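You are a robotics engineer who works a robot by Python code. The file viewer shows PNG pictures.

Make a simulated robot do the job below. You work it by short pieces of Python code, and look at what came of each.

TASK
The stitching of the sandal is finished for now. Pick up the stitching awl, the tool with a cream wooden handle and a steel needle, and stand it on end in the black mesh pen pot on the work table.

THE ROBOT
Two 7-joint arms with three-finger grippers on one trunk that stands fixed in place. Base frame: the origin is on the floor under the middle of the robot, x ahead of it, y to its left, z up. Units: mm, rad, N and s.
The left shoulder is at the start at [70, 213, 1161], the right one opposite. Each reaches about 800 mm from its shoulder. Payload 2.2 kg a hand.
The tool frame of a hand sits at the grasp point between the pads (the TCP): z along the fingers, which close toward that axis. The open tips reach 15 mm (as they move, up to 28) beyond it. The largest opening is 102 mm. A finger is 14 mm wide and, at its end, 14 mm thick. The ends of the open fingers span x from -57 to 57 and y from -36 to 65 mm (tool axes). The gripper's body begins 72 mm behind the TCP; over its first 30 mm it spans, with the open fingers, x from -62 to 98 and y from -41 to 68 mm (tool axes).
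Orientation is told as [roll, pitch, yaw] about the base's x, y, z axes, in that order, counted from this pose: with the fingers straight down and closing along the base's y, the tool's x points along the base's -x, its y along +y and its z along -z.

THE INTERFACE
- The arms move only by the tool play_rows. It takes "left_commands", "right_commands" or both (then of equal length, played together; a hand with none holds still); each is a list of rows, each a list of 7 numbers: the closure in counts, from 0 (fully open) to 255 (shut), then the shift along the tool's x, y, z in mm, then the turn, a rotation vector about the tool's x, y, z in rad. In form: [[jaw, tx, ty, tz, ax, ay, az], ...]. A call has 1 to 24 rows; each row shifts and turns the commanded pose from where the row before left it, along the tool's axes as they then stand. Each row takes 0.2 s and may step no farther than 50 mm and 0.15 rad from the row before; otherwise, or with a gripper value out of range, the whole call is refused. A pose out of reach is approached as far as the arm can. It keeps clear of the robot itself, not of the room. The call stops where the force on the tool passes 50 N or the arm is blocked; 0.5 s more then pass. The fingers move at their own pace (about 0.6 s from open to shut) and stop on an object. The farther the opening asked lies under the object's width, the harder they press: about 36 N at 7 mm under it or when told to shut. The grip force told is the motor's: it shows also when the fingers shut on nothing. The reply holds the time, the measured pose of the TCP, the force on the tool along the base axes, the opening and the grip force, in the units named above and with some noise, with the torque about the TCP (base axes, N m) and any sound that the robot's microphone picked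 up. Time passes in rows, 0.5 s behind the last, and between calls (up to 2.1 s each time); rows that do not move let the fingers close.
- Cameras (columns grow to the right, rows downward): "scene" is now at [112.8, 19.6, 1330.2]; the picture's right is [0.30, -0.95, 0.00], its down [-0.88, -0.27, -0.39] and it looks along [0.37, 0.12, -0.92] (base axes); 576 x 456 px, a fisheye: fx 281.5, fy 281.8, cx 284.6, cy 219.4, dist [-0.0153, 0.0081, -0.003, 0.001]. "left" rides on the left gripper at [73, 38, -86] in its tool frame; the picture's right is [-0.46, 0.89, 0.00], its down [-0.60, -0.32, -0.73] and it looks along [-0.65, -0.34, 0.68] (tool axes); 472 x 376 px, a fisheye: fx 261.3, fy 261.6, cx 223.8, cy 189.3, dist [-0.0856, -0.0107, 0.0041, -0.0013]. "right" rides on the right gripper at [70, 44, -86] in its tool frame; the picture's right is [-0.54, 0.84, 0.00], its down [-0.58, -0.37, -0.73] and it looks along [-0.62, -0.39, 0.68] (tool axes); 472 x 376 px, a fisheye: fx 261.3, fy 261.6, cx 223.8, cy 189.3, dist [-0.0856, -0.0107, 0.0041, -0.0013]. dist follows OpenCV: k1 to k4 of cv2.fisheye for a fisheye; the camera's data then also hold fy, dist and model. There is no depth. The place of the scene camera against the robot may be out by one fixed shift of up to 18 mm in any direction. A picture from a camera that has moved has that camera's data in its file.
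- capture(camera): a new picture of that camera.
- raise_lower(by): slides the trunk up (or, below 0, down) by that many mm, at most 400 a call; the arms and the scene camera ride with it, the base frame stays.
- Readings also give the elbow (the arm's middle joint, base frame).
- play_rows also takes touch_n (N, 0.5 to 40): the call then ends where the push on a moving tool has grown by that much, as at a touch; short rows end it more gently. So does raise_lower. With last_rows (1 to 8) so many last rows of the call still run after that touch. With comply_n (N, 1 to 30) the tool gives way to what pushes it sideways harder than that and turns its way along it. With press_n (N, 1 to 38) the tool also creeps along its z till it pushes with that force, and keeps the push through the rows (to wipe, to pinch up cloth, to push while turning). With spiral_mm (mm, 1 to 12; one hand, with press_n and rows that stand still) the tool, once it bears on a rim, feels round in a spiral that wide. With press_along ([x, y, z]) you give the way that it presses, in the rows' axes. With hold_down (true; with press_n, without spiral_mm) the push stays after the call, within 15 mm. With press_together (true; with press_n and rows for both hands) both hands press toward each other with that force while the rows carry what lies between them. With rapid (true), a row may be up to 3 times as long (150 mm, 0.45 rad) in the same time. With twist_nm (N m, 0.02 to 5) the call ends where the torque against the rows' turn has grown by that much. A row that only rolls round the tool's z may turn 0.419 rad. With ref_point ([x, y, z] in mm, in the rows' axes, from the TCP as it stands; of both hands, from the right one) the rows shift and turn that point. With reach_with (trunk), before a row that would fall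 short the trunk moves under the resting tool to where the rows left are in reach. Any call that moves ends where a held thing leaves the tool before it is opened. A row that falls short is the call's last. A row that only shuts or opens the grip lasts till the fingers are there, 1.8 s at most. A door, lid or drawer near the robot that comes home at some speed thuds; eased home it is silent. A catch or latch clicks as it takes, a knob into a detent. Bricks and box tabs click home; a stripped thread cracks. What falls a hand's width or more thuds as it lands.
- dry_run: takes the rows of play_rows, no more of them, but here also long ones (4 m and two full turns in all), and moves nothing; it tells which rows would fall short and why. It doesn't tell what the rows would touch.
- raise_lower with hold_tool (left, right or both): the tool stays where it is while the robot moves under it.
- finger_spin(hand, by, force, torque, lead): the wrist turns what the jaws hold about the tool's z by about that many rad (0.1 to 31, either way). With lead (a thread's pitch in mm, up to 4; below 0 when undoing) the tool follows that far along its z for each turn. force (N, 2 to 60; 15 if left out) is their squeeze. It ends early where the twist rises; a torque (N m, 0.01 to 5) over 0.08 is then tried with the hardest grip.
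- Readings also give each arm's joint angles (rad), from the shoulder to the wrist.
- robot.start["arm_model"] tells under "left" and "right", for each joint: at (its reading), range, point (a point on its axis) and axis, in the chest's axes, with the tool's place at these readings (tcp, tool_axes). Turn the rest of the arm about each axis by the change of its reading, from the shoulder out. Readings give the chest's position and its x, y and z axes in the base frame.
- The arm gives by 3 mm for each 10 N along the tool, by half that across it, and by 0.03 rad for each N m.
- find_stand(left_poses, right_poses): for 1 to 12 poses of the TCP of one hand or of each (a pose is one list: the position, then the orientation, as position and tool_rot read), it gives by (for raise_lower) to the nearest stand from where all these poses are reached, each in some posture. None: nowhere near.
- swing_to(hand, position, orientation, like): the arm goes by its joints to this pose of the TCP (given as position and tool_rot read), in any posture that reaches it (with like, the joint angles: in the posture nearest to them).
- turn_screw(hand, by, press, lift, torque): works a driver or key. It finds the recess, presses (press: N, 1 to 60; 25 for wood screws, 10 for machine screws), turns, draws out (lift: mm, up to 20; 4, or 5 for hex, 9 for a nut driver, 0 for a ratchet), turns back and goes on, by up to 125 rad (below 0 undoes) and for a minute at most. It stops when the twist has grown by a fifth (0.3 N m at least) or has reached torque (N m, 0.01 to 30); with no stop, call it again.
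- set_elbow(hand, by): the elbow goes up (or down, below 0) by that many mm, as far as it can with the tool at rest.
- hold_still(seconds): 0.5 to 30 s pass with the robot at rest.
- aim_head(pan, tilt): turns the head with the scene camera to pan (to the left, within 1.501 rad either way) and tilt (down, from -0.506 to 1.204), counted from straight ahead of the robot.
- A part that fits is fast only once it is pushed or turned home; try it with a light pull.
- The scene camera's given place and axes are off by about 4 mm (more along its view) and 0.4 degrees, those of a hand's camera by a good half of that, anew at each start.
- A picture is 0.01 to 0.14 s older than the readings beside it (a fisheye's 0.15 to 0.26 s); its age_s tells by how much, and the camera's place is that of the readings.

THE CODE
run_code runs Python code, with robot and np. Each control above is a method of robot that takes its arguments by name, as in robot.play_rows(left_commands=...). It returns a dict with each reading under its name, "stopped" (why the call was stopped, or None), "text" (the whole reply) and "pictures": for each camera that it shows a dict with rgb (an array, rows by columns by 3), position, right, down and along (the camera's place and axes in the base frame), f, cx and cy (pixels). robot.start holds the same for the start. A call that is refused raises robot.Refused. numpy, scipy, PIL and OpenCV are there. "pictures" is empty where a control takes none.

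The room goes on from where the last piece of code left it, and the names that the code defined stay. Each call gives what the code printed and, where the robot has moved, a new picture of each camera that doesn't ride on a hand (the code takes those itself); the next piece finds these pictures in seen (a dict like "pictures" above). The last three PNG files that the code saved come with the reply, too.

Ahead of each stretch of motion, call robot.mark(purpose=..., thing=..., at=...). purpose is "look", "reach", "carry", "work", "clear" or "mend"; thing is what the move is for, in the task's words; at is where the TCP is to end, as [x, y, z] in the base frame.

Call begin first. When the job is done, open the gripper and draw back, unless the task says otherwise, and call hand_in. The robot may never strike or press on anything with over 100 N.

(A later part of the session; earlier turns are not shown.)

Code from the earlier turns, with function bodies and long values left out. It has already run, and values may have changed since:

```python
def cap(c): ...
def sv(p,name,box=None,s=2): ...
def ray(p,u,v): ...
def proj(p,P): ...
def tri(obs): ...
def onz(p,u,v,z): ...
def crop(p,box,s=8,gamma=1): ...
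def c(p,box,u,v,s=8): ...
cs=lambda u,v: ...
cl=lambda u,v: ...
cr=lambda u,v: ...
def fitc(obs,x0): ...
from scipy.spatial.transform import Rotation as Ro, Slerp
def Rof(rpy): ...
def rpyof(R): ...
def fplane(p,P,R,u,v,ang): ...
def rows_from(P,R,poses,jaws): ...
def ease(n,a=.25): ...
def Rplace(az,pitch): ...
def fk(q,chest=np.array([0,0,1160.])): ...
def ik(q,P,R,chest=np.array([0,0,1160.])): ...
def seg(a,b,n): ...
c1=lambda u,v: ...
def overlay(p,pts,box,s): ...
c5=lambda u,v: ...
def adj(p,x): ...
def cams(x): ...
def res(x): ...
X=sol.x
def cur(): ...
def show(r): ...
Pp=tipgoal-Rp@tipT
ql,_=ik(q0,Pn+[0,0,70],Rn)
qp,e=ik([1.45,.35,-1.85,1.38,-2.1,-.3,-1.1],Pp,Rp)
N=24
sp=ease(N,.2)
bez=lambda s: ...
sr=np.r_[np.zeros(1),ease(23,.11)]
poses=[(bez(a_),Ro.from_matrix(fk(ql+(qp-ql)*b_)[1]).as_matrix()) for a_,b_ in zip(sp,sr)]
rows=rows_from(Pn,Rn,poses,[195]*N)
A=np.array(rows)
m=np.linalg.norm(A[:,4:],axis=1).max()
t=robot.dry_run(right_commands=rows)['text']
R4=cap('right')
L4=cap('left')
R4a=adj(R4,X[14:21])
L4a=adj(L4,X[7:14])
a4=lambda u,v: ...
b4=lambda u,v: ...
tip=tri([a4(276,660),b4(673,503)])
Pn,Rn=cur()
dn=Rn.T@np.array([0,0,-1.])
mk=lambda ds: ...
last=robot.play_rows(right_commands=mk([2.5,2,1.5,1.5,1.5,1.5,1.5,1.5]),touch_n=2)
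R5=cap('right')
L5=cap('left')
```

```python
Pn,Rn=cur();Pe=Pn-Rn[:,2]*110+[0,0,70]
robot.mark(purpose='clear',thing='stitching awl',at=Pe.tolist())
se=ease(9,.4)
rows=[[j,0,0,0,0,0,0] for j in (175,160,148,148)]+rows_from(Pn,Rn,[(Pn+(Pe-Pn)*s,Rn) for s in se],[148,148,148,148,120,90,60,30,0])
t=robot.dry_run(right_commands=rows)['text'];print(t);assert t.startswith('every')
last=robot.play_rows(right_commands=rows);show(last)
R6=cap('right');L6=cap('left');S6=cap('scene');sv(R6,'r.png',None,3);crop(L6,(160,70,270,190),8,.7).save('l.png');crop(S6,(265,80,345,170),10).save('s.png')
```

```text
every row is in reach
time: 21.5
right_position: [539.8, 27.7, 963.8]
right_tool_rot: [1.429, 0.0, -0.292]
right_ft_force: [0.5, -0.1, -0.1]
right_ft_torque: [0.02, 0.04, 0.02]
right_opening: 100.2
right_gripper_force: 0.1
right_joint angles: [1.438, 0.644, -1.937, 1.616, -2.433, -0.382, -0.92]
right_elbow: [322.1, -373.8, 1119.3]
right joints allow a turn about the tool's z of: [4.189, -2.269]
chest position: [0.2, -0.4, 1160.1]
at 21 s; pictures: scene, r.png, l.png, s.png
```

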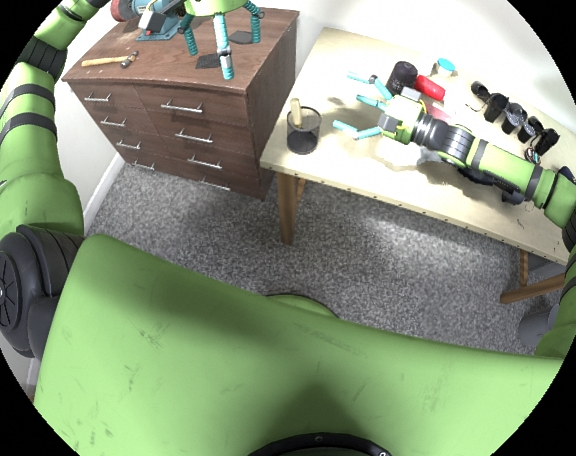

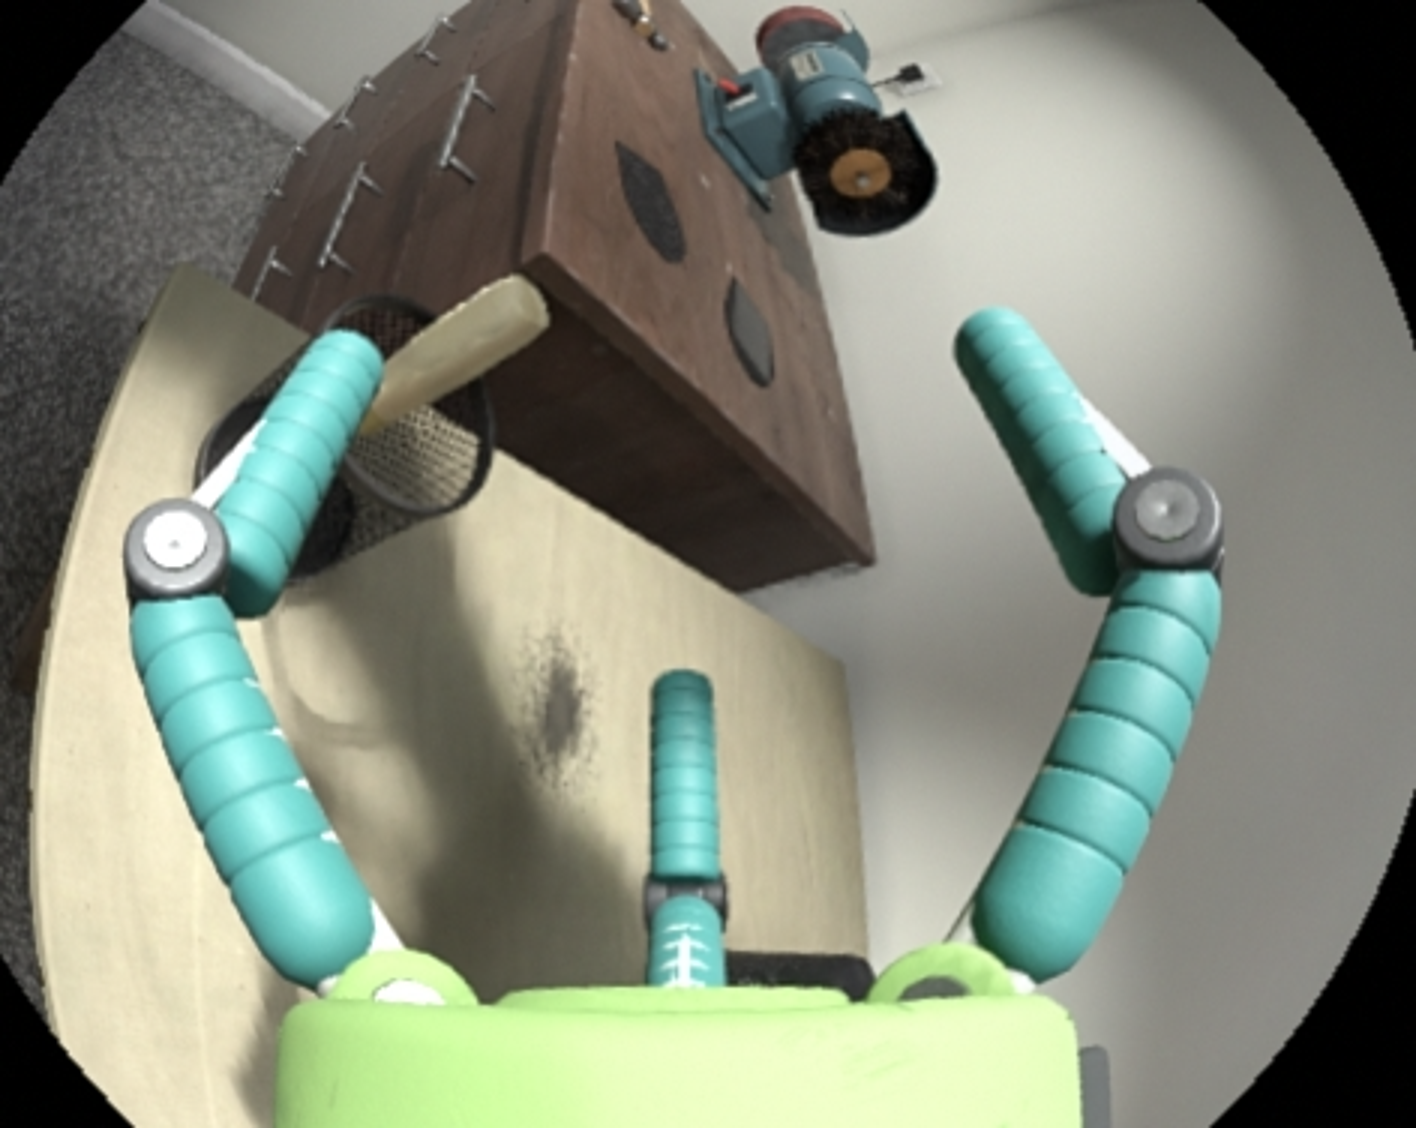

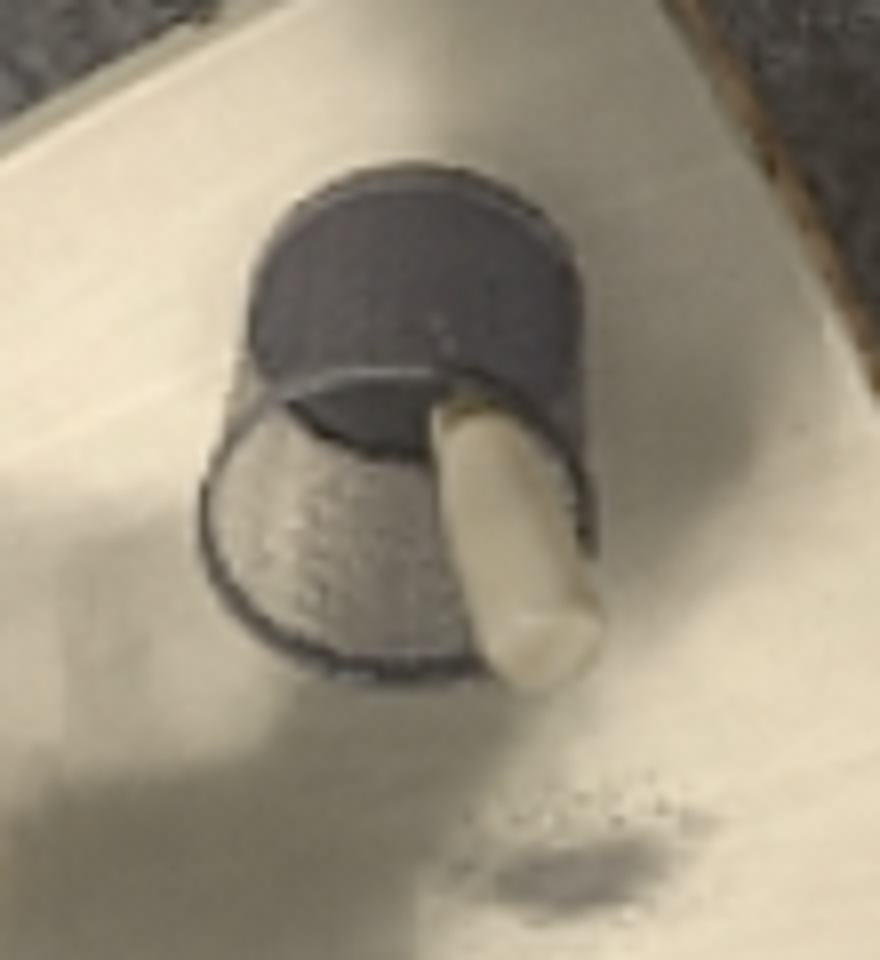

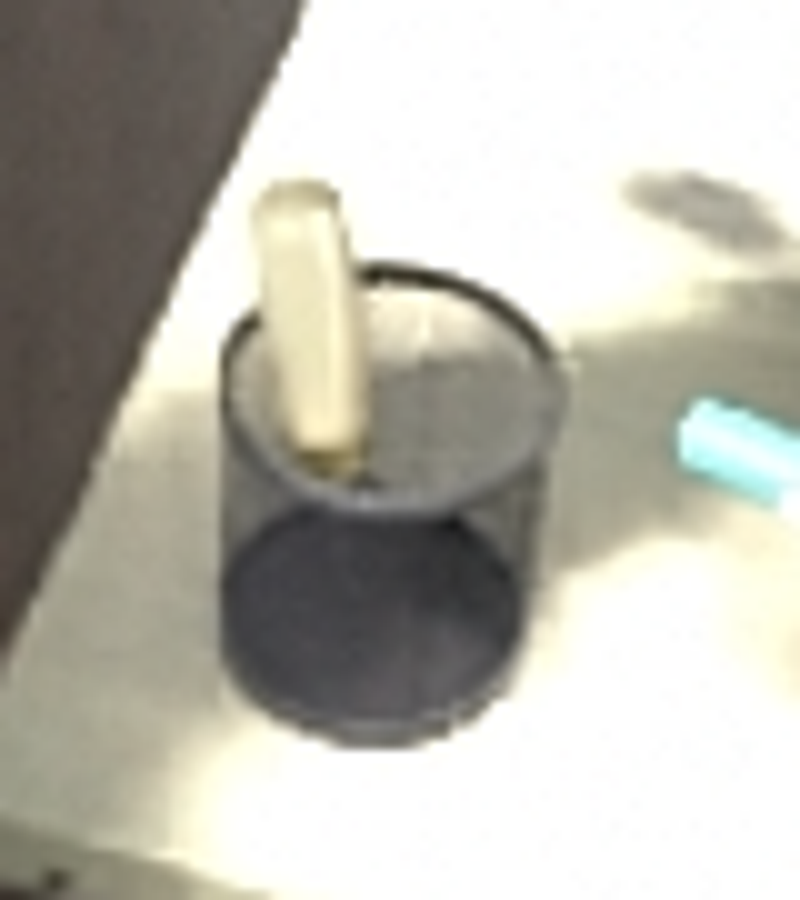

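```python
R6a=adj(R6,X[14:21]);L6a=adj(L6,X[7:14]);S6a=adj(S6,X[:7])
b=tri([c(R6a,(0,0),530,300,3),c(L6a,(160,70),552,650,8),c(S6a,(265,80),295,208,10)]);print(b)
d=b[0]-np.array([573.3,137,753]);print(np.degrees(np.arctan2(np.hypot(*d[:2]),d[2])),np.linalg.norm(d))
robot.hold_still(seconds=1)
L7=cap('left');crop(L7,(160,70,270,190),8,.7).save('l.png')
```

```text
(array([583.2, 160.2, 884.7]), [1.3, 1.9, 2.9])
10.842339771586822 134.09377315893536
at 22 s; pictures: scene, l.png
```

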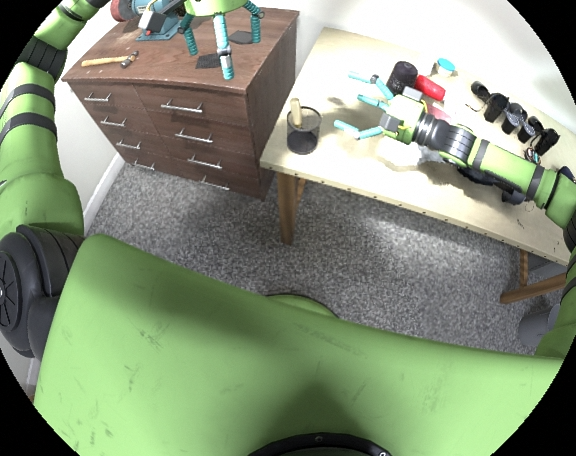

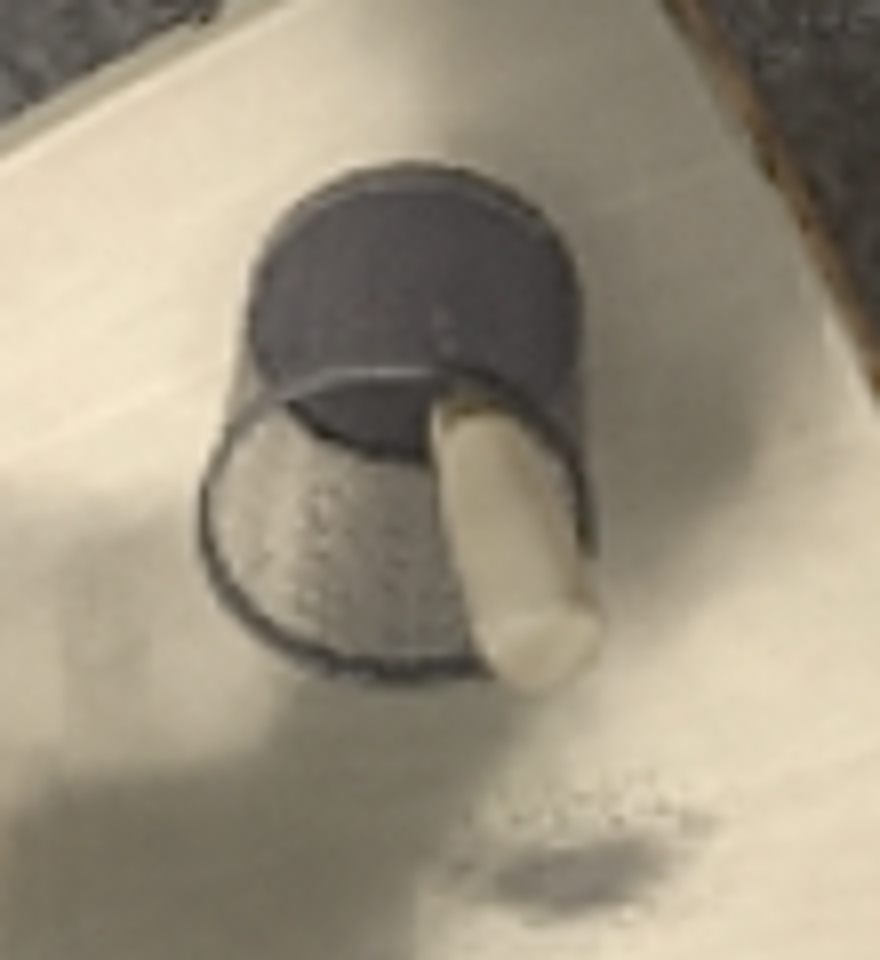

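Request:
hand_in()

```text
Handed in.
```

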